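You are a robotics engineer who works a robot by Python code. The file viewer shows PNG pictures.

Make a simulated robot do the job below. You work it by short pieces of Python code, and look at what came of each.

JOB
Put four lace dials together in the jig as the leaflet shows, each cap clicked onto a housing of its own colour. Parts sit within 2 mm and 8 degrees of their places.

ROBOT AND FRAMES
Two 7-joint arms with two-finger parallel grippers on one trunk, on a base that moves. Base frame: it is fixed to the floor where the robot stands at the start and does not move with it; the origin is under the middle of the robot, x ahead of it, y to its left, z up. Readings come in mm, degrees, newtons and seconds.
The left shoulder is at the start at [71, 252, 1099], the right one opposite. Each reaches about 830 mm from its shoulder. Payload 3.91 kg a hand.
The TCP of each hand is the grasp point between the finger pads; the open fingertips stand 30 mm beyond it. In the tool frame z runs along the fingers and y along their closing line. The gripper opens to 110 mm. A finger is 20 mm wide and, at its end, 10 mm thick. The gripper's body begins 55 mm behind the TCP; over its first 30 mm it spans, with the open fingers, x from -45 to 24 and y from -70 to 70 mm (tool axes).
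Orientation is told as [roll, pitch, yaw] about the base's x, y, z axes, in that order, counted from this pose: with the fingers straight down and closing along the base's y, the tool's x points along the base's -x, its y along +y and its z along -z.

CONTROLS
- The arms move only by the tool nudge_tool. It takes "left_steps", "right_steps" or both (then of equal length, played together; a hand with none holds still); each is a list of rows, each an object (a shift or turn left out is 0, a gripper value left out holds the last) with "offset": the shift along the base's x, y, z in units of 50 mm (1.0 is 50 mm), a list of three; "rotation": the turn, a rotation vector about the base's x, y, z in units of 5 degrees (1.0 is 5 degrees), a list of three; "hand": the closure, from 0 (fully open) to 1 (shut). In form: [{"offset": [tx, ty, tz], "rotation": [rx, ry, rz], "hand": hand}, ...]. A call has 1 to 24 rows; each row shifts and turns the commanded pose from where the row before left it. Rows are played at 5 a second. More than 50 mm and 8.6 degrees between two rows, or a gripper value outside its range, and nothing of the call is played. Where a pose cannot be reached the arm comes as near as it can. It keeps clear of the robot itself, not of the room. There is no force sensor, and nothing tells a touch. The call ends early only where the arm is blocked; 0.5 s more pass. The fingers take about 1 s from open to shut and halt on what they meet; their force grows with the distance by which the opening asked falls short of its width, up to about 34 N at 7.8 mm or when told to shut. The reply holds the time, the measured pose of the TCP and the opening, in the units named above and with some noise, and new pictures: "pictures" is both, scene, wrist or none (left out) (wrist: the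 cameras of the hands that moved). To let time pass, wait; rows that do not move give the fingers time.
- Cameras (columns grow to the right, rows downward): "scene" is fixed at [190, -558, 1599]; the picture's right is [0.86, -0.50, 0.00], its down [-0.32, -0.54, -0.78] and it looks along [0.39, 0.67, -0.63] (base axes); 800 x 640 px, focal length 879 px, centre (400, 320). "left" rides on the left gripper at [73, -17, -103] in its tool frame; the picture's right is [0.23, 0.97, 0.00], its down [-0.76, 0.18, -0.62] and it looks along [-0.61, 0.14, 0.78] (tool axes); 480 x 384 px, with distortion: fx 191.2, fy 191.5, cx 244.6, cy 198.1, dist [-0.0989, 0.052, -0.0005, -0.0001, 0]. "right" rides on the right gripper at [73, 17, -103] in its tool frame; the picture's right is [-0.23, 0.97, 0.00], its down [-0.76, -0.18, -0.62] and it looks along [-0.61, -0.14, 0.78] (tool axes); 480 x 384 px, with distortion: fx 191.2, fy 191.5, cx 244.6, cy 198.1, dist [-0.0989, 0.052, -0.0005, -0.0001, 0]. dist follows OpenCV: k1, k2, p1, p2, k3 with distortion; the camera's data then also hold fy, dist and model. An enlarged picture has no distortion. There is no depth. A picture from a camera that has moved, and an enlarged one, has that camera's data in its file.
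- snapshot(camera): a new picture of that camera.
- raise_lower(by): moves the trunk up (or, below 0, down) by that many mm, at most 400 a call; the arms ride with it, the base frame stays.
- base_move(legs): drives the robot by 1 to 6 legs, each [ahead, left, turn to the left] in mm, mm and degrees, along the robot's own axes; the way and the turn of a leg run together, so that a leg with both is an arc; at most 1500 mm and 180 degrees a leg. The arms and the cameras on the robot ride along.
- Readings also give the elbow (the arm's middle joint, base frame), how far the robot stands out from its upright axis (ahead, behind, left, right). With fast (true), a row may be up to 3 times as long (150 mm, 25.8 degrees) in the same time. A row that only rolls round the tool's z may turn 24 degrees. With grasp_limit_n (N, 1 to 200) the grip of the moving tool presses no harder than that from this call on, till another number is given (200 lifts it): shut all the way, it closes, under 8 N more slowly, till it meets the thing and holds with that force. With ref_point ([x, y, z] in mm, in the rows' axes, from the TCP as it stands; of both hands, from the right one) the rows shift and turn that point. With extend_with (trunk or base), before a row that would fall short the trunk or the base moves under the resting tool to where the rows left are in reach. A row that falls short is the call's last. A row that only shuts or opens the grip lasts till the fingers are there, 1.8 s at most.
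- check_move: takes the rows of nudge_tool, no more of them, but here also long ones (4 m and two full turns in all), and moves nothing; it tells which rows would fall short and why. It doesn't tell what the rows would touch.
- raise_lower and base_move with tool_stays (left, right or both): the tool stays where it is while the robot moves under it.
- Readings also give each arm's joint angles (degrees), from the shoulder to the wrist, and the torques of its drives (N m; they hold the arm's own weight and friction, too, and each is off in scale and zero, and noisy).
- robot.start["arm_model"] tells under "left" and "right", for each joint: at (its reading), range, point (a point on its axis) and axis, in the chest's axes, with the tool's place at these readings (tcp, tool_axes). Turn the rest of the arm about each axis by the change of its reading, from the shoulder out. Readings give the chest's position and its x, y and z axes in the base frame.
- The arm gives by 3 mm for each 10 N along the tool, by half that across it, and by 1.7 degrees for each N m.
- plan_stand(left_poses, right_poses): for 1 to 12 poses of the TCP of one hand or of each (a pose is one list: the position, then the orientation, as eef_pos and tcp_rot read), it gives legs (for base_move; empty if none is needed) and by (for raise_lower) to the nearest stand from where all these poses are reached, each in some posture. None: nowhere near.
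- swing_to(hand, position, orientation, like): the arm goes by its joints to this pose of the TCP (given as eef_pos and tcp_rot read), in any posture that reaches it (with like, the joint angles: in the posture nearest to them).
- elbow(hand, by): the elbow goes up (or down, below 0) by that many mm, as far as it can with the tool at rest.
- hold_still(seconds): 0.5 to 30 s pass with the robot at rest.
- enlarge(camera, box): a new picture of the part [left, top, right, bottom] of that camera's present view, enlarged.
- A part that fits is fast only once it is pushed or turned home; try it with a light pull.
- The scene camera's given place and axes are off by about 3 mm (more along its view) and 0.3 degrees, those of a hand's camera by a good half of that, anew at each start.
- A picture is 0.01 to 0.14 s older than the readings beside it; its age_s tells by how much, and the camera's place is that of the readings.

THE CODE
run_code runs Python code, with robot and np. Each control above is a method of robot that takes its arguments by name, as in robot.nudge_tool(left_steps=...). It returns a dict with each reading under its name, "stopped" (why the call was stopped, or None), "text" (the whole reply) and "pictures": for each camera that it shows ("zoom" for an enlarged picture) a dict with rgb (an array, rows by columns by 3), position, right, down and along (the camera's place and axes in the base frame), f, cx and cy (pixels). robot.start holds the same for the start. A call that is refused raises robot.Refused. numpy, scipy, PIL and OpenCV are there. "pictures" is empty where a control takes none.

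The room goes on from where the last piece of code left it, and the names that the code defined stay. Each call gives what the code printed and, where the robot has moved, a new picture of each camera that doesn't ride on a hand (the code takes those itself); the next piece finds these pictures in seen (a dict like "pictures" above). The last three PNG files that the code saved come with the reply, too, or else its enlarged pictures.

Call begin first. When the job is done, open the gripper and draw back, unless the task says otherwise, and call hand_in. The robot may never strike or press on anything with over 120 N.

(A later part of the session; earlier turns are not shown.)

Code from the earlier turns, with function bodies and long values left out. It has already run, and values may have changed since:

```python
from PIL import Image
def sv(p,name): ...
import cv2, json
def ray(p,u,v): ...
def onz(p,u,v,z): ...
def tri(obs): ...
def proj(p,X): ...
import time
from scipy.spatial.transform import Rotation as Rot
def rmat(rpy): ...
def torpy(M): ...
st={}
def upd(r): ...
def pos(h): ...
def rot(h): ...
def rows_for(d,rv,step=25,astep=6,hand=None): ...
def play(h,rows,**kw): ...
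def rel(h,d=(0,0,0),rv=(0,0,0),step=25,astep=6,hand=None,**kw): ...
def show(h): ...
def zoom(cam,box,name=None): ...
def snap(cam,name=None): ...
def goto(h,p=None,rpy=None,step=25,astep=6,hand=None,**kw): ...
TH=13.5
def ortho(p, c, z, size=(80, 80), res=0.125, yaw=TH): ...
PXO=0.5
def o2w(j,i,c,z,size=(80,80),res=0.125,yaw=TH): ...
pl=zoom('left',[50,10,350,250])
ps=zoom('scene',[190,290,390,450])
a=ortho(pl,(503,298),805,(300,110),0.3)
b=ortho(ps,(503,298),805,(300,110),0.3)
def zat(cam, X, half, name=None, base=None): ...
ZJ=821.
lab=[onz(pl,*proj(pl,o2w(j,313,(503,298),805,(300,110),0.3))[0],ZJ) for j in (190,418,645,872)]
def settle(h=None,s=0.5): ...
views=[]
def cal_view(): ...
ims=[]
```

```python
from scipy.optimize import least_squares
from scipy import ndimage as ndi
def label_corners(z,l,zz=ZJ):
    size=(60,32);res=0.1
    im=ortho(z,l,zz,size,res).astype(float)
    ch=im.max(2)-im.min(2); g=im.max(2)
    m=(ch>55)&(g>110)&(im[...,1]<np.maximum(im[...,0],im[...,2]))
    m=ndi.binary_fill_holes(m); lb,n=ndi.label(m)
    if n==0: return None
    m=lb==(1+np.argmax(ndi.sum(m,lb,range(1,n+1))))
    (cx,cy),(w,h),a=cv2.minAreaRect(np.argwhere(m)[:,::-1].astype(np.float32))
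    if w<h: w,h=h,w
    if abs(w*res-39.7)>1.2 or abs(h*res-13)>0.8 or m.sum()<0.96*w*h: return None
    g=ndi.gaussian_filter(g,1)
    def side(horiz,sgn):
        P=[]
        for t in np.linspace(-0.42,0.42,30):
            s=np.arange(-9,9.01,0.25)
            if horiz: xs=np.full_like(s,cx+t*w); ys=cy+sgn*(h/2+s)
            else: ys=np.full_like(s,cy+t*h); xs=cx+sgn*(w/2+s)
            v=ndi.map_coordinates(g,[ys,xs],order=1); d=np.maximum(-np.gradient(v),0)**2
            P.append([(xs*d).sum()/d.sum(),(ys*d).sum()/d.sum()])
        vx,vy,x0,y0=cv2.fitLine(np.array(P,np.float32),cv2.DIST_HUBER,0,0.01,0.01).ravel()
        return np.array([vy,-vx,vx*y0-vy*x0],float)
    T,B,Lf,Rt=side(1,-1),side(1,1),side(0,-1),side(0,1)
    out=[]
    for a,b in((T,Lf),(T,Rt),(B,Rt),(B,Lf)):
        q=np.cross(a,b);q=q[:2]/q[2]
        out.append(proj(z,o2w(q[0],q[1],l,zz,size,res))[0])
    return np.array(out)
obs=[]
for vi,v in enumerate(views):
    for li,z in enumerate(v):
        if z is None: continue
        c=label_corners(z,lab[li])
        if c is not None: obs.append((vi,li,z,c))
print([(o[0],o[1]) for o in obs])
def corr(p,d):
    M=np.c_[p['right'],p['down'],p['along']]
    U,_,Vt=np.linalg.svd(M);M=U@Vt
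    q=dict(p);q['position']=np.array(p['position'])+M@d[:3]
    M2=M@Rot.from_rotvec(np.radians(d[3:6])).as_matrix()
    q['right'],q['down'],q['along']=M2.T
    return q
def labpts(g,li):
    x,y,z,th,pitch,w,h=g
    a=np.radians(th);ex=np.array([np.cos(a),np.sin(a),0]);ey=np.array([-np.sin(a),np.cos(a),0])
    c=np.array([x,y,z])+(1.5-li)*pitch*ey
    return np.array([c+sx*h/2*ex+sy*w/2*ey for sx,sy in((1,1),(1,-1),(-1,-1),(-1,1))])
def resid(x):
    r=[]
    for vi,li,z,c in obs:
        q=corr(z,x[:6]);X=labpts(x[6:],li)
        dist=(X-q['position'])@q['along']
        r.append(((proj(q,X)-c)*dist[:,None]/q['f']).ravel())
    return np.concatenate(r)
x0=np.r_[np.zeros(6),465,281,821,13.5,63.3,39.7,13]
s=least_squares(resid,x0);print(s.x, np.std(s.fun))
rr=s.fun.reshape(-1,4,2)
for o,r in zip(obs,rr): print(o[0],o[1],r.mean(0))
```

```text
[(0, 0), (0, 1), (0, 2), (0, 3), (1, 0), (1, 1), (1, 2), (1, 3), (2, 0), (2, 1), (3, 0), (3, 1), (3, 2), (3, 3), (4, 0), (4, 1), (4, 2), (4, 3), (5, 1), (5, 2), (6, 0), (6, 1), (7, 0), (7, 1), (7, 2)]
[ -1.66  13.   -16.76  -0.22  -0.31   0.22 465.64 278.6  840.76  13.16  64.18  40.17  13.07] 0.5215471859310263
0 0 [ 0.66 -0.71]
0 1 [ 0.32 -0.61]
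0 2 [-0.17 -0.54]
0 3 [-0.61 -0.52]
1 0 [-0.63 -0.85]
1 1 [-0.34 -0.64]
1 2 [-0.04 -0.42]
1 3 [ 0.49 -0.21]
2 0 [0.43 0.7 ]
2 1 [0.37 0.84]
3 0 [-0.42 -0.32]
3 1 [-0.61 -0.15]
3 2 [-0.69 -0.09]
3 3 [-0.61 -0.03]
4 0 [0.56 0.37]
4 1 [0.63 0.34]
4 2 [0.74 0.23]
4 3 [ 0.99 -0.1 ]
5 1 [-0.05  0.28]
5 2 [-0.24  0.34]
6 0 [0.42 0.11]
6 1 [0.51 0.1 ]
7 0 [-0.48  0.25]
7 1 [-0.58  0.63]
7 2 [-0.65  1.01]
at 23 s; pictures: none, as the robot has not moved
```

```python
for p,o in [((480,280,910),(0,0,13.5)),((480,280,915),(0,-20,13.5)),((480,280,915),(0,15,13.5)),((480,280,925),(20,0,13.5)),((480,280,925),(-20,0,13.5)),((480,280,910),(0,0,13.5)),((497,328,930),(0,0,13.5))]:
    goto('left',p,o,step=40,astep=8); cal_view()
def mkobs():
    obs=[]
    for vi,v in enumerate(views):
        for li,z in enumerate(v):
            if z is None: continue
            c=label_corners(z,lab[li])
            if c is not None: obs.append((vi,li,z,c))
    return obs
obs=mkobs()
s=least_squares(resid,x0);print(s.x, np.std(s.fun))
rr=s.fun.reshape(-1,4,2)
for vi in range(len(views)): print(vi,[ (o[1],list(np.round(r.mean(0),2))) for o,r in zip(obs,rr) if o[0]==vi].__repr__().replace('np.float64',''))
```

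```text
left [479.8 279.4 910.3] [ 0.3  0.  13.5] 109.9 t 26.2
left [481.5 279.5 915.2] [  0.1 -19.8  13.5] 109.9 t 27.6
left [479.8 280.5 915.6] [-0.2 14.7 13.5] 109.9 t 29.6
left [480.  280.3 926. ] [20.  -0.1 13.7] 109.9 t 31.4
left [478.7 280.  923.1] [-19.8   0.1  13.4] 109.9 t 33.5
left [480.3 280.1 910.5] [-0.3 -0.1 13.5] 109.9 t 34.9
left [497.7 326.8 930.4] [ 0.1  0.3 13.5] 109.9 t 36.2
[ -2.13  -1.17   1.75  -0.18  -0.12   0.03 465.62 278.55 817.94  13.32  64.    40.04  13.04] 0.597621344277907
0 [(0, [(0.79), (-1.12)]), (1, [(0.43), (-1.15)]), (2, [(-0.13), (-1.23)]), (3, [(-0.72), (-1.38)])]
1 [(0, [(-0.57), (-0.97)]), (1, [(-0.28), (-0.86)]), (2, [(-0.03), (-0.77)]), (3, [(0.37), (-0.69)])]
2 [(0, [(0.33), (0.55)]), (1, [(0.18), (0.64)])]
3 [(0, [(-0.16), (-0.31)]), (1, [(-0.33), (-0.26)]), (2, [(-0.47), (-0.27)]), (3, [(-0.51), (-0.26)])]
4 [(0, [(0.42), (0.29)]), (1, [(0.42), (0.17)]), (2, [(0.44), (0.01)]), (3, [(0.57), (-0.34)])]
5 [(1, [(0.21), (-0.03)]), (2, [(0.04), (-0.14)])]
6 [(0, [(0.69), (-0.06)]), (1, [(0.89), (-0.15)])]
7 [(0, [(-0.62), (0.21)]), (1, [(-0.61), (0.56)]), (2, [(-0.57), (0.92)])]
8 [(0, [(-0.68), (1.17)]), (1, [(-0.4), (1.21)]), (2, [(-0.11), (1.34)]), (3, [(0.16), (1.5)])]
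9 [(0, [(0.28), (-0.55)]), (1, [(-0.15), (-0.68)]), (2, [(-0.76), (-0.81)]), (3, [(-1.3), (-0.86)])]
10 [(0, [(0.33), (0.07)]), (1, [(0.13), (-0.03)]), (2, [(-0.06), (-0.07)]), (3, [(-0.33), (-0.12)])]
11 [(0, [(0.43), (-0.3)]), (1, [(0.43), (-0.13)]), (2, [(0.57), (0.07)]), (3, [(0.9), (0.27)])]
12 [(0, [(-0.45), (-0.26)]), (1, [(-0.18), (-0.33)]), (2, [(0.02), (-0.31)]), (3, [(0.19), (-0.4)])]
13 [(0, [(-0.39), (0.31)]), (1, [(-0.29), (0.52)]), (2, [(-0.17), (0.7)]), (3, [(-0.16), (0.84)])]
14 [(0, [(0.22), (0.68)]), (1, [(0.28), (0.81)]), (2, [(0.33), (0.9)]), (3, [(0.35), (1.08)])]
at 36 s; pictures: scene, 141_zoom.png, 142_zoom.png, 143_zoom.png
```

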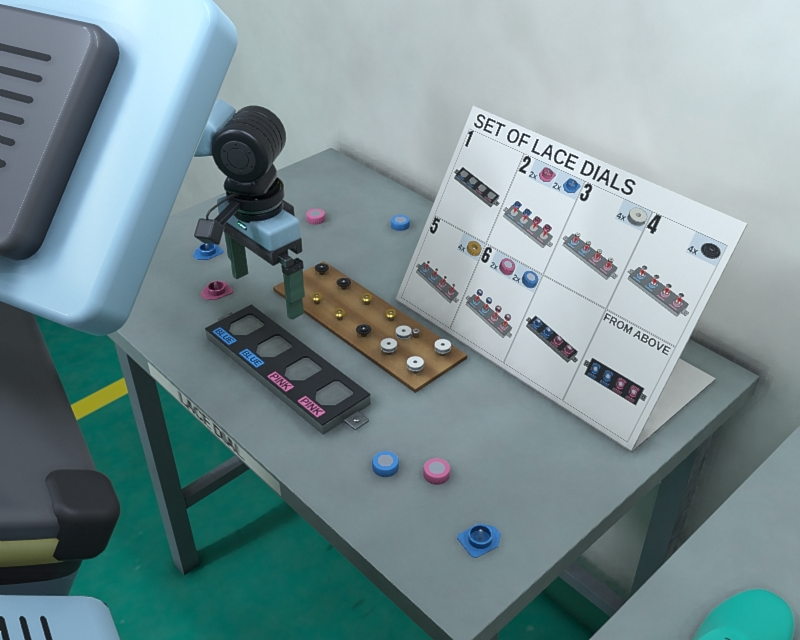

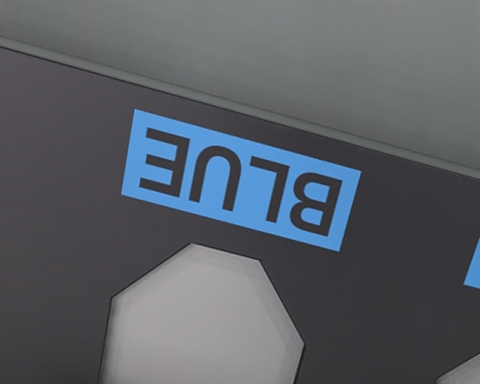

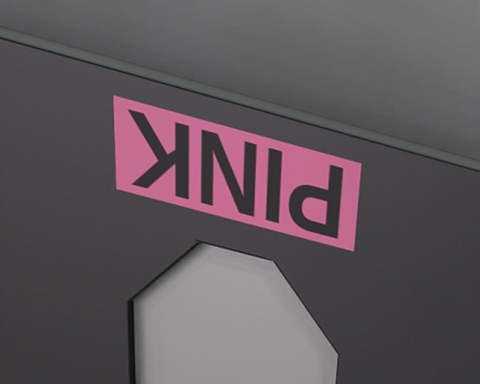

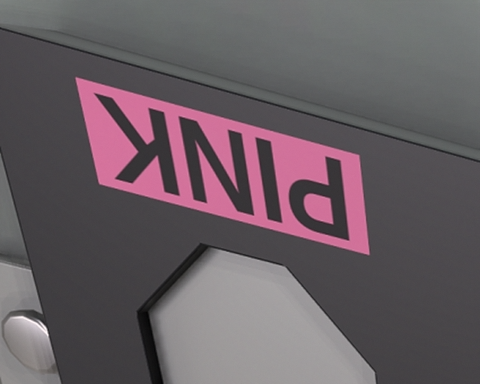

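```python
DL=s.x[:6].copy(); G=s.x[6:].copy()
ZJ=817.94; TH=13.32
JC=np.array([G[0],G[1],ZJ])   # jig frame origin: middle of the label row, top face
RJ=Rot.from_euler('z',TH,degrees=True).as_matrix()
def J(x,y,z=0): return JC+RJ@np.array([x,y,z],float)
def toJ(X): return (np.array(X,float)-JC)@RJ
goto('left',J(75,0,75),(0,0,TH)); settle(); show('left')
b=snap('left')
zs=[zat('left',J(25,96-64*i),42,base=b) for i in range(4)]
ob=[]
for i,z in enumerate(zs):
    c=label_corners(z,lab[i]); 
    if c is not None: ob.append((z,i,c))
print(len(ob))
GJ=np.r_[JC,TH,64,40,13]
def rs(d):
    r=[]
    for z,i,c in ob:
        q=corr(corr(z,DL),d);X=labpts(GJ,i);dist=(X-q['position'])@q['along']
        r.append(((proj(q,X)-c)*dist[:,None]/q['f']).ravel()/0.05)
    return np.concatenate(r+[d[:3]/1,d[3:]/0.2])
s2=least_squares(rs,np.zeros(6));print(s2.x,np.std(s2.fun)*0.05)
ims=[ortho(corr(corr(zs[i],DL),s2.x),J(28,96-64*i),ZJ,(64,84),0.125,TH) for i in (1,2)]
Image.fromarray(np.hstack(ims)).save('a.png')
```

```text
left [537.1 297.1 892.6] [ 0.3 -0.4 13.4] 109.9 t 37.7
0
[0. 0. 0. 0. 0. 0.] 0.0
at 38 s; pictures: scene, a.png
```

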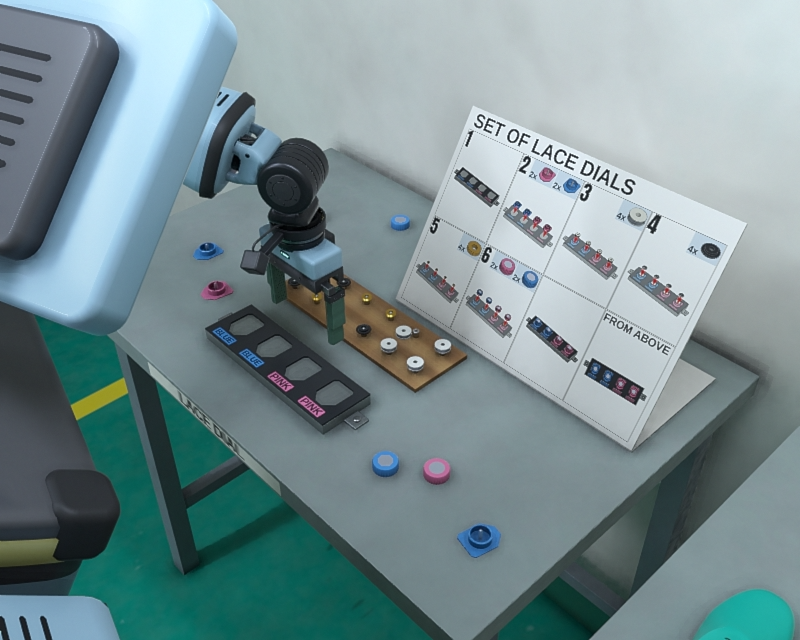

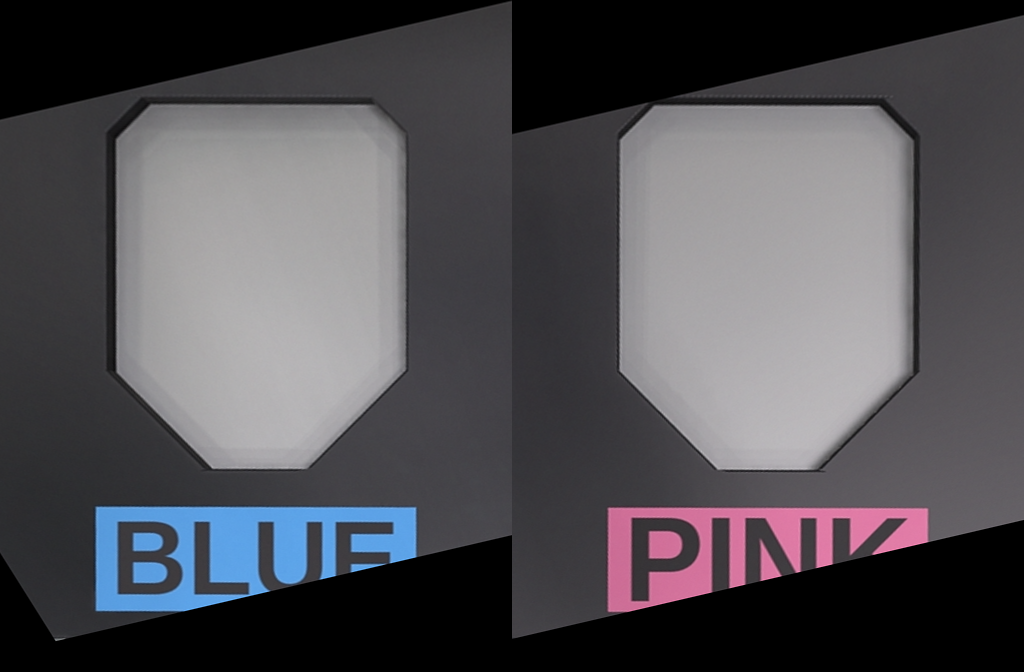

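```python
def prep(p):
    if '_f' not in p: p['_f']=cv2.GaussianBlur(p['rgb'].astype(np.float32),(0,0),0.8)
    return p['_f']
def meas(p,P,T,N,rng,chan='max',pol=0,minstr=4,mask_green=True,near=0.0):
    # P points, T tangents, N outward dirs (3D). pol +1: brighter outward, -1: darker outward, 0: any colour change
    im=prep(p);H,W=im.shape[:2]
    u=proj(p,P);t=proj(p,P+0.2*T)-u;t/=np.linalg.norm(t,axis=1,keepdims=True)+1e-12
    n=np.c_[t[:,1],-t[:,0]];sg=np.sign(((proj(p,P+0.2*N)-u)*n).sum(1));n*=sg[:,None]
    dist=(P-p['position'])@p['along'];sc=dist/p['f']
    K=max(int(np.ceil(rng/np.median(sc)*2)),4)+4
    s=np.arange(-K,K+1)*0.5
    prof=0
    for dt in(-1,0,1):
        xy=(u+dt*t)[:,None,:]+s[None,:,None]*n[:,None,:]-PXO
        prof=prof+cv2.remap(im,xy[...,0].astype(np.float32),xy[...,1].astype(np.float32),cv2.INTER_LINEAR)/3
    ok=(xy[:,[0,-1],0].min(1)>2)&(xy[:,[0,-1],0].max(1)<W-3)&(xy[:,[0,-1],1].min(1)>2)&(xy[:,[0,-1],1].max(1)<H-3)&(dist>0)
    if callable(chan): v=chan(prof)
    elif chan=='max': v=prof.max(2)
    elif chan=='grey': v=prof.mean(2)
    else: v=None
    if v is None: g=np.linalg.norm(np.gradient(prof,axis=1),axis=2)*2
    else:
        g=np.gradient(v,axis=1)*2; g=np.abs(g) if pol==0 else g*pol
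    w=np.exp(-near*(s/(K*0.5))**2)
    k=np.argmax((g*w)[:,2:-2],axis=1)+2;i=np.arange(len(k))
    a,b,c=g[i,k-1],g[i,k],g[i,k+1];den=a-2*b+c
    off=np.where(den<-1e-9,0.5*(a-c)/np.where(den<-1e-9,den,-1),0).clip(-1,1)
    ss=s[k]+off*0.5
    ok&=(b>minstr)&(k>2)&(k<2*K-2)
    if mask_green and p.get('cam')!='scene':
        gr=(prof[...,1]>1.12*prof[...,0]+3)&(prof[...,1]>1.03*prof[...,2]+2)&(prof[...,1]<130)
        ok&=gr.sum(1)<3
    return u+ss[:,None]*n,n,sc,ok
def segs_pts(poly,z,step=2.0,trim=0.8,closed=True):
    # poly counter-clockwise seen from above, returns P,T,N and the segment's index
    P=[];T=[];N=[];I=[]
    for i in range(len(poly) if closed else len(poly)-1):
        a=np.array(poly[i],float);b=np.array(poly[(i+1)%len(poly)],float);Ln=np.linalg.norm(b-a);t=(b-a)/Ln
        m=max(2,int(round(step))) if step<0 else None
        cnt=SEGN.get((len(poly),i),8)
        for s_ in np.linspace(trim/Ln,1-trim/Ln,cnt):
            P.append(np.r_[a+s_*(b-a),z]);T.append(np.r_[t,0]);N.append([t[1],-t[0],0]);I.append(i)
    return np.array(P),np.array(T),np.array(N),np.array(I)
SEGN={}
def pocket_poly(g):
    hw,xn,xb,cn,cb=g[:5]
    return [(xn,hw-cn),(xn,-hw+cn),(xn+cn,-hw),(xb-cb,-hw),(xb,-hw+cb),(xb,hw-cb),(xb-cb,hw),(xn+cn,hw)]
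def rect(x0,x1,y0,y1): return [(x0,y0),(x1,y0),(x1,y1),(x0,y1)]
JG=np.array([18.75,11.25,57.9,12.3,4.4,3.0,-10,70,130,6.5,20])
def jig_model(g,campos,pockets=(0,1,2,3)):
    cj=toJ(campos);out=[]
    for i in range(4):
        y=96-64*i
        P,T,N,I=segs_pts(rect(-g[9],g[9],y-g[10],y+g[10]),0);out.append((P,T,N,-np.ones(len(P))))
        if i in pockets:
            P,T,N,I=segs_pts([(a,b+y) for a,b in pocket_poly(g)],0)
            P[((cj-P)*N).sum(1)<0,2]=-g[5];out.append((P,T,N,-np.ones(len(P))))
    for i in range(4):
        P,T,N,I=segs_pts(rect(g[6],g[7],-g[8]+i*g[8]/2,-g[8]+(i+1)*g[8]/2),0)
        k=(I==1)|((I==0)&(i==0))|((I==2)&(i==3))
        P[((cj-P)*N).sum(1)>0,2]=-g[5];out.append((P[k],T[k],N[k],np.ones(k.sum())))
    P,T,N,pol=[np.concatenate([o[j] for o in out]) for j in range(4)]
    return JC+P@RJ.T,T@RJ.T,N@RJ.T*pol[:,None]
def draw(p,P,col=(255,255,0),im=None,k=2):
    if im is None: im=cv2.resize(p['rgb'],None,fx=k,fy=k,interpolation=cv2.INTER_CUBIC)
    for u,v in proj(p,P):
        if abs(u)<5000 and abs(v)<5000: cv2.circle(im,(int((u*k-0.5)*16),int((v*k-0.5)*16)),16,col,-1,cv2.LINE_AA,4)
    return im
def jig_fit(vs,g,fit_g=False,pockets=(0,1,2,3),rngs=(3,1,0.5),base=None):
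    base=DL if base is None else base
    vs=[[corr(z,base) for z in v if z is not None and prep(z) is not None] for v in vs]
    x=np.zeros(6*len(vs));g=np.array(g,float)
    for rng in rngs:
        M=[]
        for vi,v in enumerate(vs):
            for z in v:
                q=corr(z,x[6*vi:6*vi+6]);P,T,N=jig_model(g,z['position'],pockets)
                uv,n,sc,ok=meas(q,P,T,N,rng,'max',1,minstr=5,near=0.7);M.append((vi,z,uv[ok],n[ok],sc[ok],ok))
        def f(y):
            gg=y[6*len(vs):] if fit_g else g
            r=[];Ps=[jig_model(gg,v[0]['position'],pockets)[0] for v in vs] if fit_g else P0
            for vi,z,uv,n,sc,ok in M:
                r.append(((proj(corr(z,y[6*vi:6*vi+6]),Ps[vi][ok])-uv)*n).sum(1)*sc/0.06)
            d=y[:6*len(vs)].reshape(-1,6)
            return np.concatenate(r+[(d[:,:3]/1.5).ravel(),(d[:,3:]/0.4).ravel()])
        P0=[jig_model(g,v[0]['position'],pockets)[0] for v in vs]
        s=least_squares(f,np.r_[x,g] if fit_g else x,loss='soft_l1' if rng>1.5 else 'cauchy',f_scale=1.5,max_nfev=40)
        x=s.x[:6*len(vs)]
        if fit_g: g=s.x[6*len(vs):]
    return x.reshape(-1,6),g,np.median(np.abs(s.fun))*0.06,len(s.fun)
def jig_shots(cam='left',b=None):
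    b=snap(cam) if b is None else b
    return [z for z in (zat(cam,J(28,96-64*i),58,base=b) for i in range(4)) if z is not None]
vs=[jig_shots()]
for p in (J(40,40,70),J(40,-60,70)):
    goto('left',p,(0,0,TH)); settle(); vs.append(jig_shots())
t=time.time();d,JG2,e,n=jig_fit(vs,JG,True);print(d,JG2,e,n,time.time()-t)
ims=[draw(q,jig_model(JG2,q['position'])[0],k=1) for q in [corr(corr(z,DL),d[1]) for z in vs[1]]]
Image.fromarray(np.vstack([np.hstack(ims[:2]),np.hstack(ims[2:])])).save('a.png')
```

```text
[[-0.02  0.36 -0.03  0.12  0.04 -0.09]
 [ 0.49  1.22 -1.03  0.12 -0.   -0.16]
 [ 0.96  1.54  0.01  0.    0.04 -0.  ]] [ 18.7   11.27  57.73  12.43   4.42   2.89  70.02  70.03 129.98   6.54  20.04] 0.02029858481643671 1971 87.58221745491028
at 41 s; pictures: scene, a.png
```

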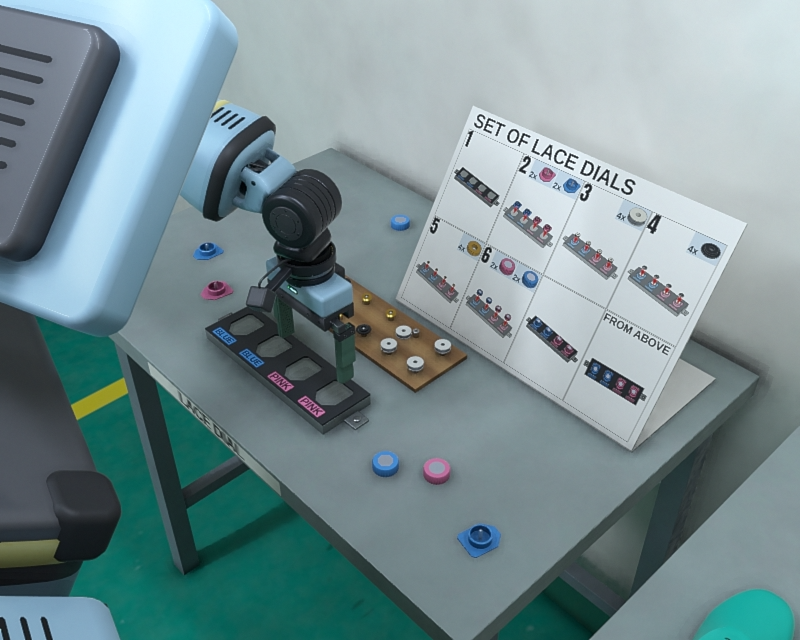

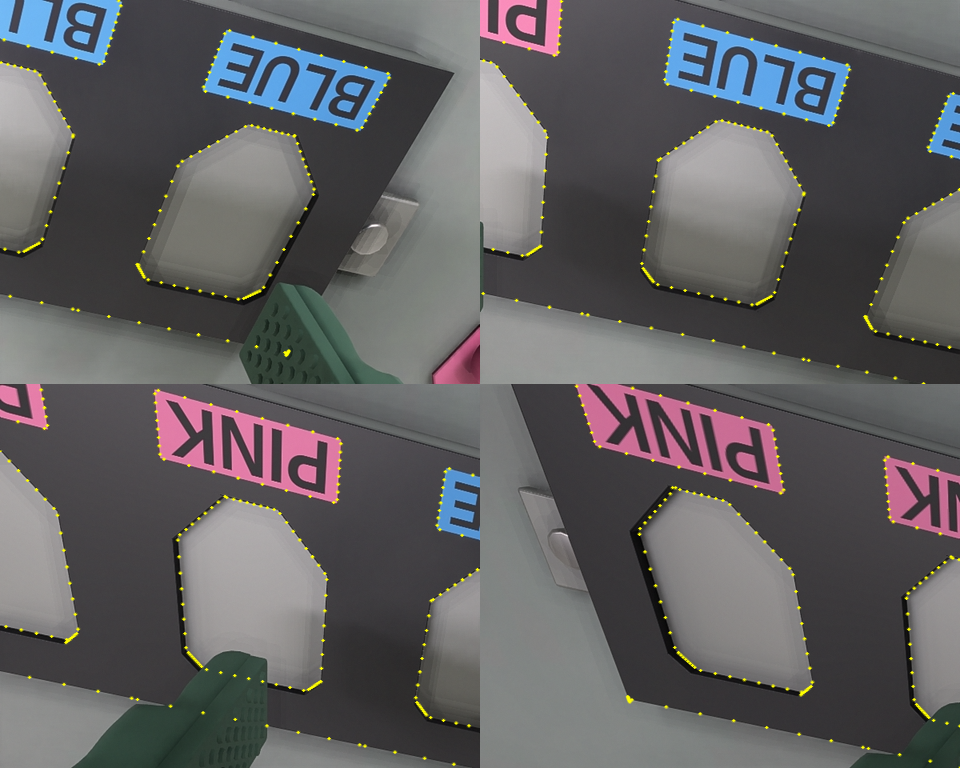

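```python
JG=JG2.copy();JG[6]=-10
# nominal mount from the readings
def camM(p): 
    M=np.c_[p['right'],p['down'],p['along']];U,_,Vt=np.linalg.svd(M);return U@Vt
aa=[];bb=[]
for v in views+vs:
    z=[q for q in v if q is not None][0];Rt=rmat(z['rpy'])
    aa.append(Rt.T@(z['position']-z['tcp']));bb.append(Rt.T@camM(z))
print(np.mean(aa,0),np.std(aa,0));print(np.mean(bb,0),np.std(bb,0).max())
MP=np.mean(aa,0);U,_,Vt=np.linalg.svd(np.mean(bb,0));MR=U@Vt
def tool_from_cam(q,DLx=None):
    DLx=DL if DLx is None else DLx
    mr=MR@Rot.from_rotvec(np.radians(DLx[3:6])).as_matrix();mp=MP+MR@DLx[:3]
    Rt=camM(q)@mr.T
    return q['position']-Rt@mp,Rt
def locate(pockets=(0,1,2,3),shots=None):
    shots=jig_shots() if shots is None else shots
    d,_,e,n=jig_fit([shots],JG,False,pockets)
    q=corr(corr(shots[0],DL),d[0]);p,Rt=tool_from_cam(q)
    return p,Rt,d[0],e,n
def jrpy(Rt): return torpy(RJ.T@Rt)
cum=np.zeros(3);t=time.time()
for mv in [(0,0,0),(0,0,0),(1,0,0),(1,0,0),(-1,0,0),(-1,0,0),(0,0.5,0),(0,0.5,0),(0,-1,0),(0,0,-10),(0,0,10),(0,30,0),(0,-30,0)]:
    rel('left',RJ@np.array(mv,float));settle();cum+=mv
    p,Rt,d,e,n=locate()
    print(cum,'read',toJ(pos('left'))-cum,rot('left'),'vis',toJ(p)-cum,jrpy(Rt),round(e,3))
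print(time.time()-t)
```

```text
[  72.92  -17.25 -102.98] [0.93 0.65 0.76]
[[ 0.23 -0.76 -0.61]
 [ 0.97  0.18  0.14]
 [ 0.   -0.62  0.78]] 0.001586195193898097
[0. 0. 0.] read [ 38.1  -60.77  69.96] [-0.1  0.  12.9] vis [ 38.88 -59.54  70.81] [-0.1   0.09 -0.34] 0.023
[0. 0. 0.] read [ 38.1  -60.77  69.96] [-0.1  0.  12.9] vis [ 38.89 -59.55  70.84] [-0.1   0.08 -0.34] 0.022
[1. 0. 0.] read [ 38.47 -61.5   71.66] [-0.1  0.  12.9] vis [ 39.01 -60.55  70.83] [-0.1   0.09 -0.35] 0.024
[2. 0. 0.] read [ 39.26 -60.9   70.46] [-0.1  0.  12.9] vis [ 39.39 -60.49  70.81] [-0.11  0.08 -0.34] 0.021
[1. 0. 0.] read [ 38.74 -61.25  70.56] [-0.1  0.  12.9] vis [ 38.96 -60.51  70.85] [-0.1   0.06 -0.35] 0.023
[0. 0. 0.] read [ 38.05 -60.14  70.36] [-0.1  0.  12.9] vis [ 38.58 -60.49  70.89] [-0.11  0.06 -0.34] 0.022
[0.  0.5 0. ] read [ 38.31 -60.39  70.56] [-0.1  0.  12.9] vis [ 39.29 -60.21  70.84] [-0.11  0.06 -0.34] 0.023
[0. 1. 0.] read [ 38.41 -60.91  70.56] [-0.1  0.  12.9] vis [ 39.31 -60.74  70.85] [-0.11  0.06 -0.34] 0.022
[0. 0. 0.] read [ 38.68 -60.49  70.66] [-0.1  0.  12.9] vis [ 38.62 -60.49  70.92] [-0.1   0.07 -0.35] 0.024
[  0.   0. -10.] read [ 39.69 -61.45  71.66] [-0.1  0.  12.9] vis [ 39.05 -61.    71.15] [-0.11  0.06 -0.35] 0.022
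[0. 0. 0.] read [ 39.39 -60.56  69.86] [-0.1  0.  12.9] vis [ 39.1  -60.74  71.05] [-0.12  0.07 -0.33] 0.022
[ 0. 30.  0.] read [ 38.03 -61.56  69.66] [-0.1  0.  12.9] vis [ 38.9  -60.72  70.13] [-0.1   0.09 -0.34] 0.022
[0. 0. 0.] read [ 37.81 -60.7   71.06] [-0.1  0.  12.9] vis [ 38.87 -61.26  71.04] [-0.1   0.07 -0.35] 0.023
53.78596258163452
at 54 s; pictures: scene, 261_zoom.png, 262_zoom.png, 263_zoom.png
```

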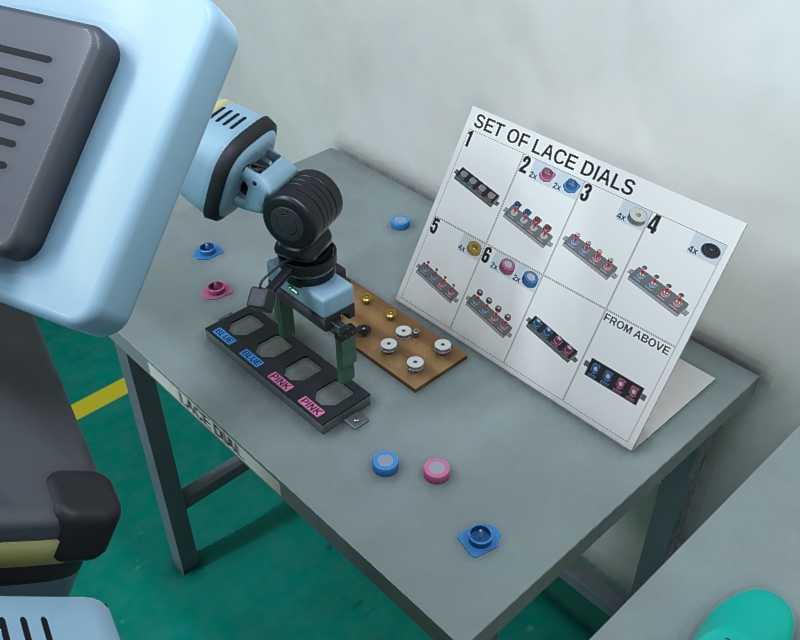

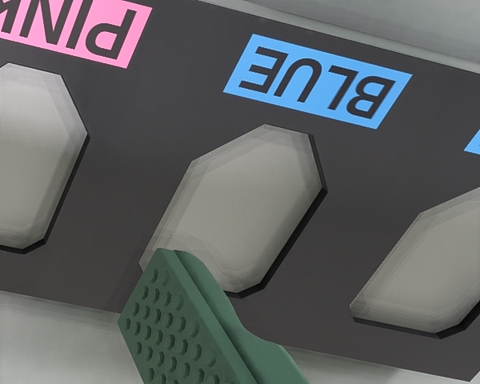

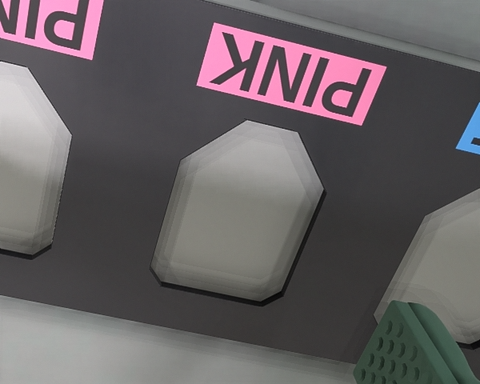

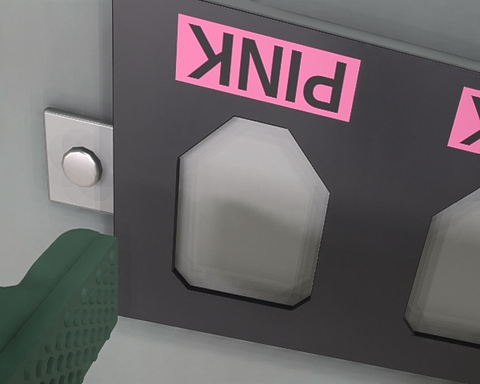

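```python
goto('left',J(-10,-190,80),(0,0,TH));settle();show('left')
def toolcam(z):
    # the picture's camera, in tool axes
    q=dict(z);mr=MR@Rot.from_rotvec(np.radians(DL[3:6])).as_matrix()
    q['position']=MP+MR@DL[:3];q['right'],q['down'],q['along']=mr.T
    return q
def ztool(X,half,name=None):
    b=toolcam(snap('left'));return toolcam(zat('left',X,half,name,base=b))
fing=[]
for w in (110,60,26):
    play('left',[{'hand':1-w/110}]);settle();ww=st['left_gripper_width'];print(ww)
    for sg in(-1,1):
        z=ztool((0,sg*(ww/2+3),22),20);fing.append((ww,sg,z))
def box_pts(ww,sg):
    P=[]
    for t in np.linspace(-10,10,11): P+=[(t,sg*ww/2,30)]
    for t in np.linspace(10,30,11): P+=[(-10,sg*ww/2,t),(10,sg*ww/2,t),(10,sg*(ww/2+10),t)]
    for t in np.linspace(0,10,6): P+=[(10,sg*(ww/2+t),30)]
    return np.array(P,float)
ims=[draw(z,box_pts(ww,sg),k=1) for ww,sg,z in fing]
Image.fromarray(np.vstack([np.hstack(ims[i:i+2]) for i in(0,2,4)])).save('a.png')
```

```text
left [506.4 136.2 894.6] [ 0.1  0.1 13.5] 109.9 t 55.7
109.9
60.1
26.0
at 59 s; pictures: scene, a.png
```

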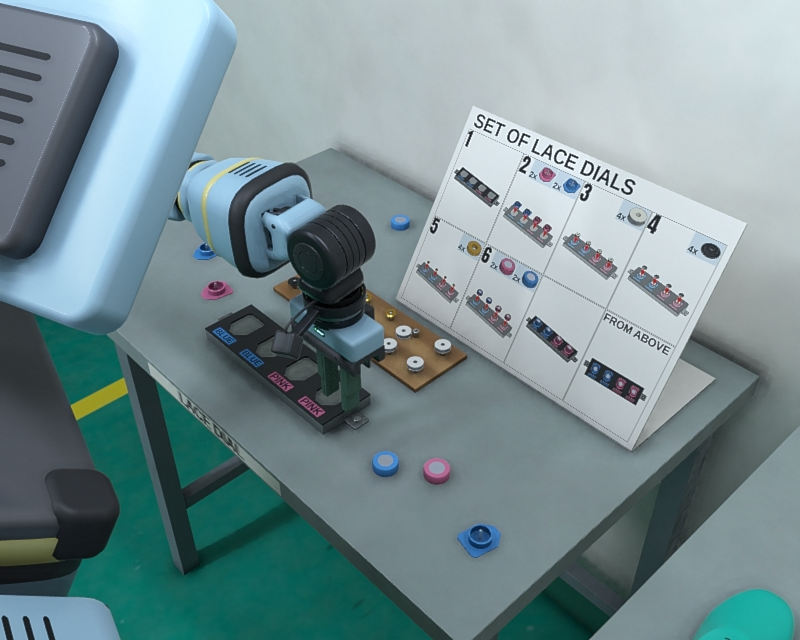

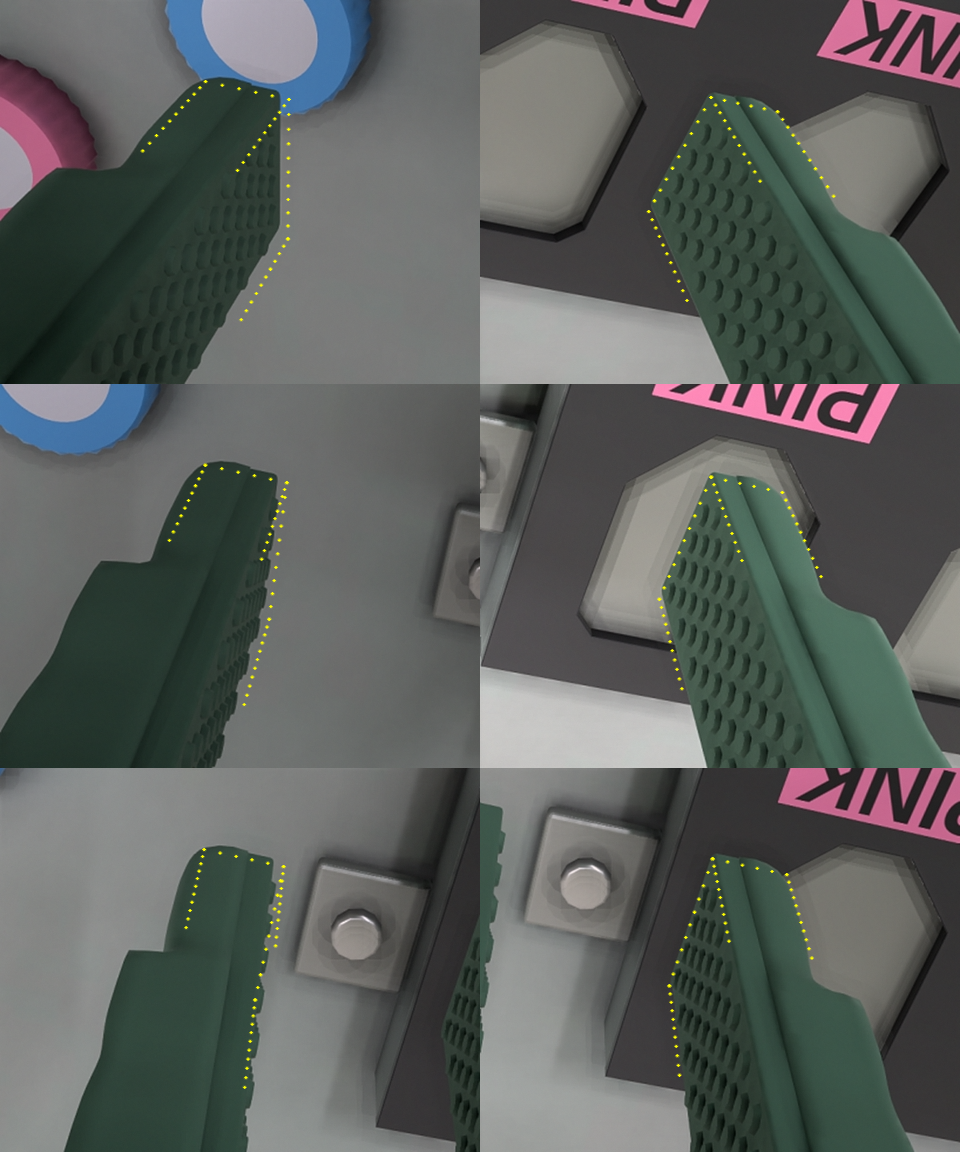

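```python
DL0=DL.copy(); DL[:3]+=MR.T@np.array([-0.3,0.6,0])
CMD={'left':[pos('left'),rmat(rot('left'))],'right':[pos('right'),rmat(rot('right'))]}
def mv(p=None,rpy=None,d=None,h='left',step=30,astep=7,hand=None,wait=0.5,**kw):
    c=CMD[h]
    if d is None: d=np.zeros(3) if p is None else np.array(p,float)-c[0]
    d=np.array(d,float)
    rv=np.zeros(3) if rpy is None else Rot.from_matrix(rmat(rpy)@c[1].T).as_rotvec(degrees=True)
    r=rel(h,d,rv,step,astep,hand,**kw)
    c[0]=c[0]+d;c[1]=Rot.from_rotvec(rv,degrees=True).as_matrix()@c[1]
    if r['stopped']: sync(h); raise RuntimeError('stopped: '+str(r['stopped']))
    if wait: settle(s=wait)
    if np.linalg.norm(pos(h)-c[0])>4: print('NOTE reading off command by',pos(h)-c[0])
    return r
def sync(h='left'):
    CMD[h]=[pos(h),rmat(rot(h))]
def grip(w,h='left',**kw):
    r=play(h,[{'hand':float(np.clip(1-w/110,0,1))}],**kw);settle();return st[h+'_gripper_width']
def jd(x,y,z): return RJ@np.array([x,y,z],float)
def fixcam(z,d): return corr(corr(z,DL),d)
grip(70)
HP1=np.array([484,505,805.])
print(toJ(HP1))
hv=[]
for p,yaw in [(J(60,190,50),TH),(J(110,200,50),TH),(J(60,200,50),TH-50)]:
    mv(p,(0,0,yaw));pv,Rt,d,e,n=locate();print(toJ(pv),toJ(CMD['left'][0]),jrpy(Rt),e,n)
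    hv.append(fixcam(zat('left',HP1,38),d))
Image.fromarray(np.hstack([z['rgb'] for z in hv])).save('a.png')
```

```text
[ 70.06 216.12 -12.94]
[ 59.69 189.56  49.81] [ 60. 190.  50.] [-0.18  0.26  0.06] 0.02641288776668806 319
Traceback (most recent call last):
  File "code18", line 26, in <module>
    mv(p,(0,0,yaw));pv,Rt,d,e,n=locate();print(toJ(pv),toJ(CMD['left'][0]),jrpy(Rt),e,n)
                                ~~~~~~^^
  File "code16", line 19, in locate
    d,_,e,n=jig_fit([shots],JG,False,pockets)
            ~~~~~~~^^^^^^^^^^^^^^^^^^^^^^^^^^
  File "code15", line 87, in jig_fit
    P0=[jig_model(g,v[0]['position'],pockets)[0] for v in vs]
                    ~^^^
IndexError: list index out of range
at 65 s; pictures: scene, 291_zoom.png, 292_zoom.png, 294_zoom.png
```

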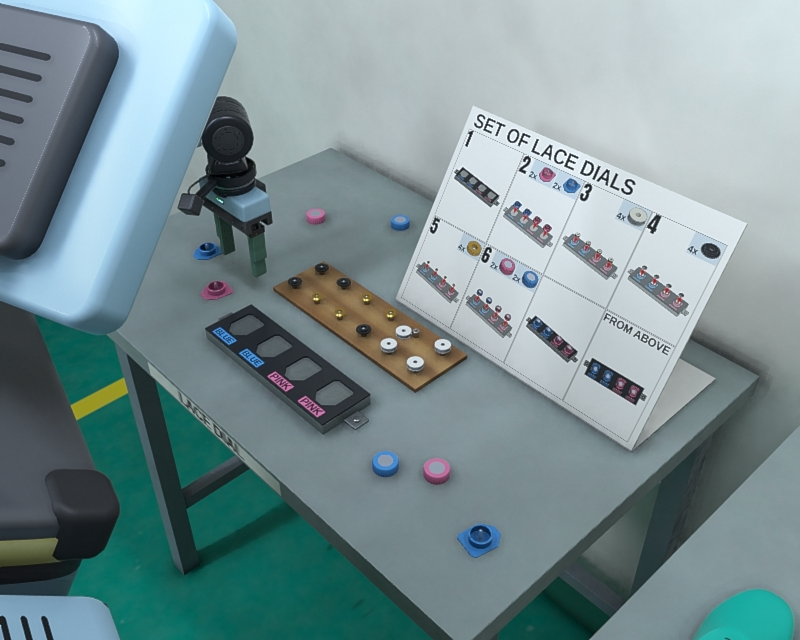

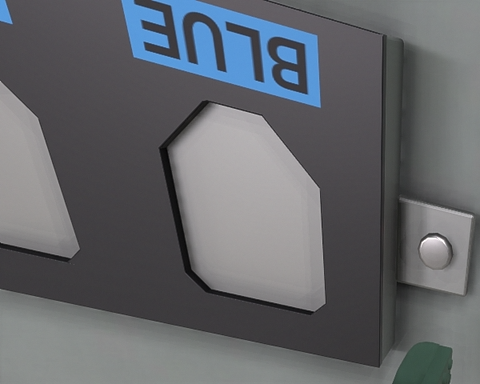

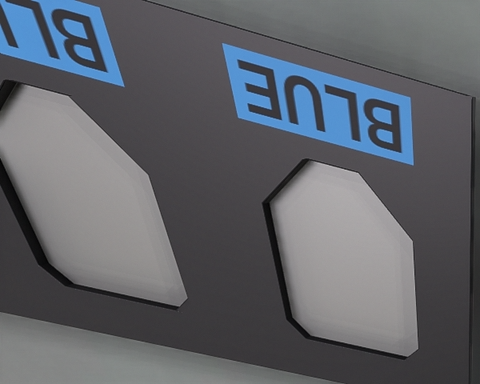

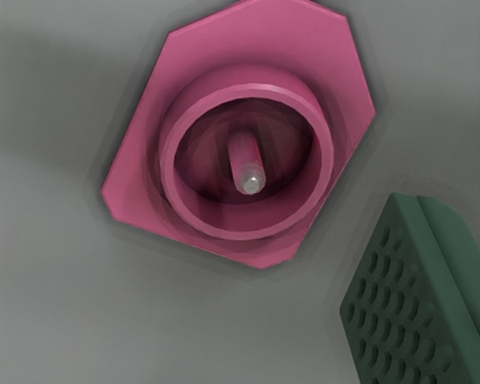

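```python
HP1=J(62,210,-12)
hv=[]
for p,yaw in [(J(70,190,55),TH),(J(70,130,55),TH),(J(10,170,55),TH)]:
    mv(p,(0,0,yaw));pv,Rt,d,e,n=locate();print(toJ(pv),toJ(CMD['left'][0]),jrpy(Rt),e,n)
    hv.append(fixcam(zat('left',HP1,38),d))
mv(J(-10,330,110))
ss=[zat('scene',J(28,96-64*i),58) for i in range(4)]
DS=np.zeros(6)
dd,_,e,n=jig_fit([ss],JG,False,rngs=(6,3,1,0.6),base=DS);DS=dd[0];print(DS,e,n)
hv.append(corr(zat('scene',HP1,38),DS))
Image.fromarray(np.hstack([z['rgb'] for z in hv[:3]])).save('a.png');sv(hv[3],'b.png')
q=corr(ss[1],DS);Image.fromarray(draw(q,jig_model(JG,q['position'])[0],k=1)).save('c.png')
```

```text
[ 68.91 189.39  54.43] [ 70. 190.  55.] [-0.19  0.34  0.09] 0.027910848931112384 315
[ 68.95 130.05  54.76] [ 70. 130.  55.] [-0.21  0.34  0.08] 0.019745157727184617 472
[  9.52 169.91  55.24] [ 10. 170.  55.] [-0.2   0.16  0.07] 0.03510897575532176 297
[-0.78  7.73 -4.64  0.34 -0.14 -0.13] 0.05771627466642304 1193
at 71 s; pictures: scene, a.png, b.png, c.png
```

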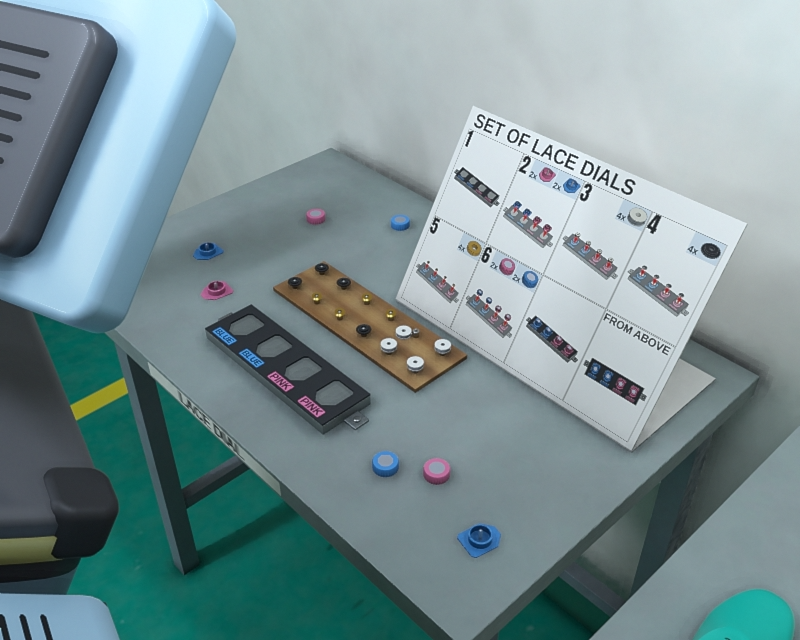

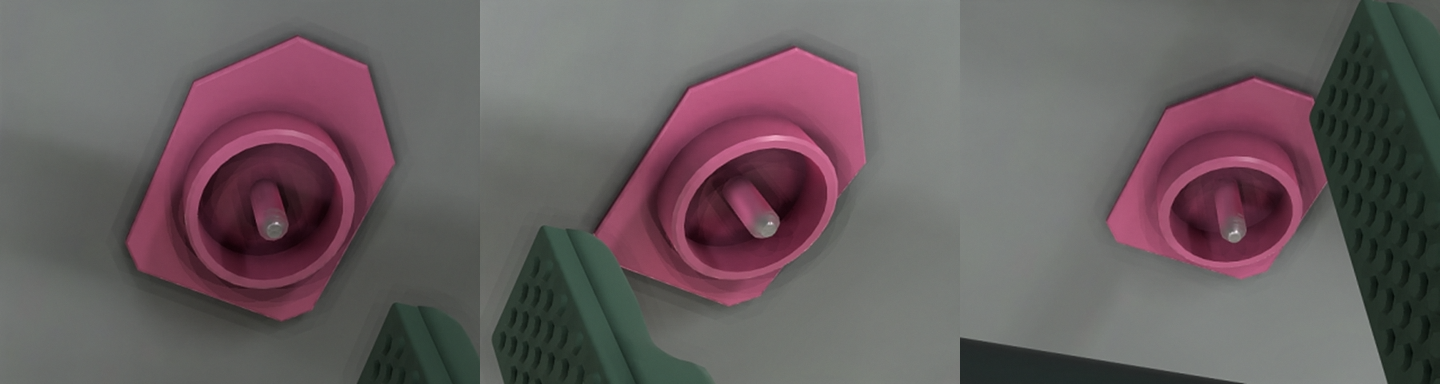

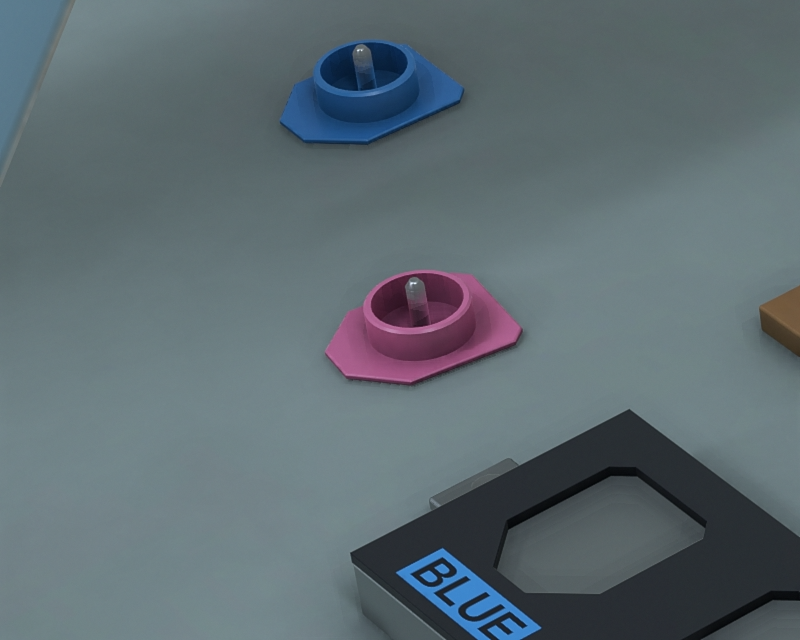

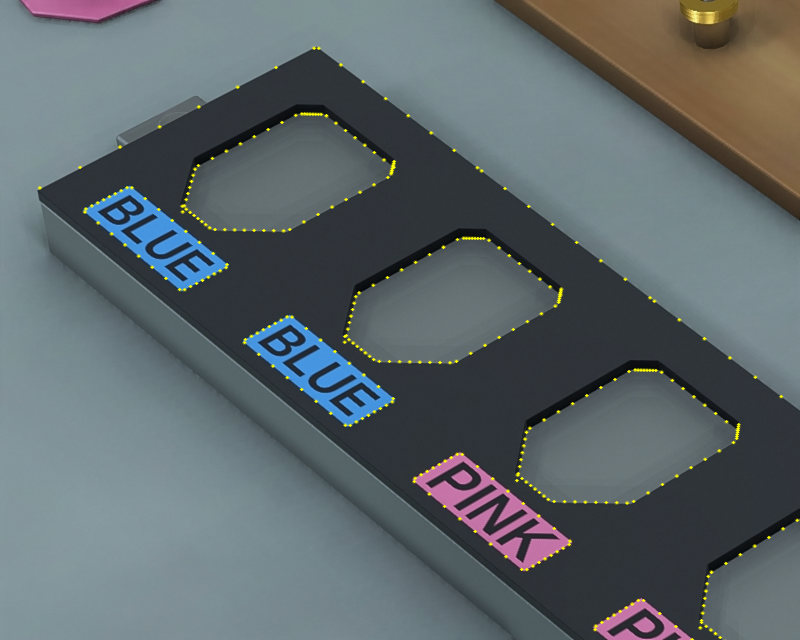

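```python
def T_(*a):
    X,e=tri([(hv[i],u,v) for i,u,v in a]);print(toJ(X),e);return toJ(X)
T_((0,298,37),(1,317,47),(2,294,78),(3,346,376))
T_((0,367,66),(1,377,74),(3,325,352))
T_((0,193,83),(1,209,89),(2,207,109),(3,411,381))
T_((0,395,162),(1,386,161))
T_((0,127,243),(2,147,222),(3,515,345))
T_((0,137,268),(2,154,240),(3,522,331))
T_((0,282,320),(1,249,304),(2,283,278),(3,475,274))
T_((0,312,309),(1,280,297),(2,305,271))
print('post');T_((0,275,228),(1,288,226),(2,275,232),(3,415,281))
print('rim');T_((0,271,212),(1,277,209),(2,271,214),(3,418,302))
```

```text
[ 38.49 209.64 -17.57] [0.11, 0.15, 0.05, 0.06]
[ 40.13 221.45 -17.39] [0.06, 0.07, 0.02]
[ 48.63 195.99 -17.13] [0.11, 0.16, 0.28, 0.25]
[ 53.53 231.69 -17.68] [0.05, 0.05]
[ 77.62 192.4  -18.17] [0.14, 0.29, 0.39]
[ 81.5  194.98 -17.39] [0.24, 0.27, 0.16]
[ 85.85 223.28 -17.6 ] [0.19, 0.48, 0.3, 0.77]
[ 82.   227.18 -16.68] [0.26, 0.12, 0.25]
post
[ 62.7  212.19  -2.32] [0.1, 0.28, 0.43, 0.64]
rim
[ 62.79 212.3   -8.38] [0.07, 0.36, 0.08, 0.32]
at 71 s; pictures: none, as the robot has not moved
```

```python
def chroma(pr): return pr.max(2)-pr.min(2)
def circ(c,r,n=48,a0=0,a1=360):
    a=np.radians(np.linspace(a0,a1,n,endpoint=(a1-a0)<360));N=np.c_[np.cos(a),np.sin(a),0*a]
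    return np.array(c,float)+r*N,np.c_[-N[:,1],N[:,0],0*a],N
def polypts(poly,cnt=8,trim=0.15):
    poly=np.array(poly,float);a=poly;b=np.roll(poly,-1,0);s=np.linspace(trim,1-trim,cnt)
    P=(a[:,None]+s[None,:,None]*(b-a)[:,None]).reshape(-1,2);t=(b-a)/np.linalg.norm(b-a,axis=1,keepdims=True);T=np.repeat(t,cnt,0)
    z=np.zeros((len(P),1));return np.c_[P,z],np.c_[T,z],np.c_[T[:,1],-T[:,0],z]
# housing: pose (x,y,z of flange top, yaw, roll, pitch) in jig frame; shape hw,xn,xb,cn,cb,t,ri,hr,ro
HG=np.array([18,-23.5,21.5,12,4,1.5,11.5,9,13.5])
def hous_model(x,g,cam):
    Rm=Rot.from_euler('xyz',[x[4],x[5],x[3]],degrees=True).as_matrix();c=np.array(x[:3])
    cl=Rm.T@(toJ(cam)-c)
    P,T,N=polypts(pocket_poly(g));P[((cl-P)*N).sum(1)>0,2]=-g[5]
    # hide flange points behind the cup
    vis=np.ones(len(P),bool)
    for hh in (3,6,g[7]):
        Q=P+(cl-P)*((hh-P[:,2])/(cl[2]-P[:,2]))[:,None];vis&=np.hypot(Q[:,0],Q[:,1])>g[8]+0.8
    P2,T2,N2=circ((0,0,g[7]),g[6])
    W=lambda P,T,N:(JC+(c+P@Rm.T)@RJ.T,T@Rm.T@RJ.T,N@Rm.T@RJ.T)
    return [W(P,T,N)+(chroma,-1,vis),W(P2,T2,N2)+('grey',1,np.ones(len(P2),bool))]
def fit(model,zs,x0,free,rngs=(2,1,0.5),prior=None,minstr=3,near=0.7,verbose=False):
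    # model(x,campos)-> list of (P,T,N,chan,pol,vis)
    x=np.array(x0,float);free=np.array(free)
    for rng in rngs:
        M=[]
        for z in zs:
            m=[]
            for P,T,N,ch,pol,vis in model(x,z['position']):
                uv,n,sc,ok=meas(z,P,T,N,rng,ch,pol,minstr=minstr,near=near);ok&=vis;m.append((uv[ok],n[ok],sc[ok],ok))
            M.append(m)
        def f(y):
            xx=x.copy();xx[free]=y;r=[]
            for z,m in zip(zs,M):
                for e,(uv,n,sc,ok) in zip(model(xx,z['position']),m):
                    if ok.any(): r.append(((proj(z,e[0][ok])-uv)*n).sum(1)*sc/0.08)
            if prior: r.append(np.array([(xx[k]-v[0])/v[1] for k,v in prior.items()]))
            return np.concatenate(r)
        s=least_squares(f,x[free],loss='soft_l1' if rng>1.2 else 'cauchy',f_scale=1.5,max_nfev=40);x[free]=s.x
    return x,round(float(np.median(np.abs(s.fun))*0.08),3),int((np.abs(s.fun)<2.5).sum()),len(s.fun)
def overlay(model,x,z,k=1,col=(255,255,0)):
    im=None
    for e in model(x,z['position']): im=draw(z,e[0][e[5]],col,im,k)
    return im
hm=lambda x,cam:hous_model(x[:6],x[6:],cam)
x,e,n,n0=fit(hm,hv,np.r_[62.7,212.2,-17.3,-8,0,0,HG],[0,1,2,3,6,7,8,9,10,11,12,13]);print(x,e,n,n0)
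Image.fromarray(np.hstack([overlay(hm,x,z,2)[:,160:800] for z in hv[:2]])).save('a.png')
Image.fromarray(overlay(hm,x,hv[3],3)[700:1250,900:1650]).save('b.png')
```

```text
[ 62.95 212.17 -17.09  -7.79   0.     0.    17.87 -23.9   20.94  11.95   3.93   0.93  11.52   9.27  13.5 ] 0.046 405 405
at 71 s; pictures: a.png, b.png
```

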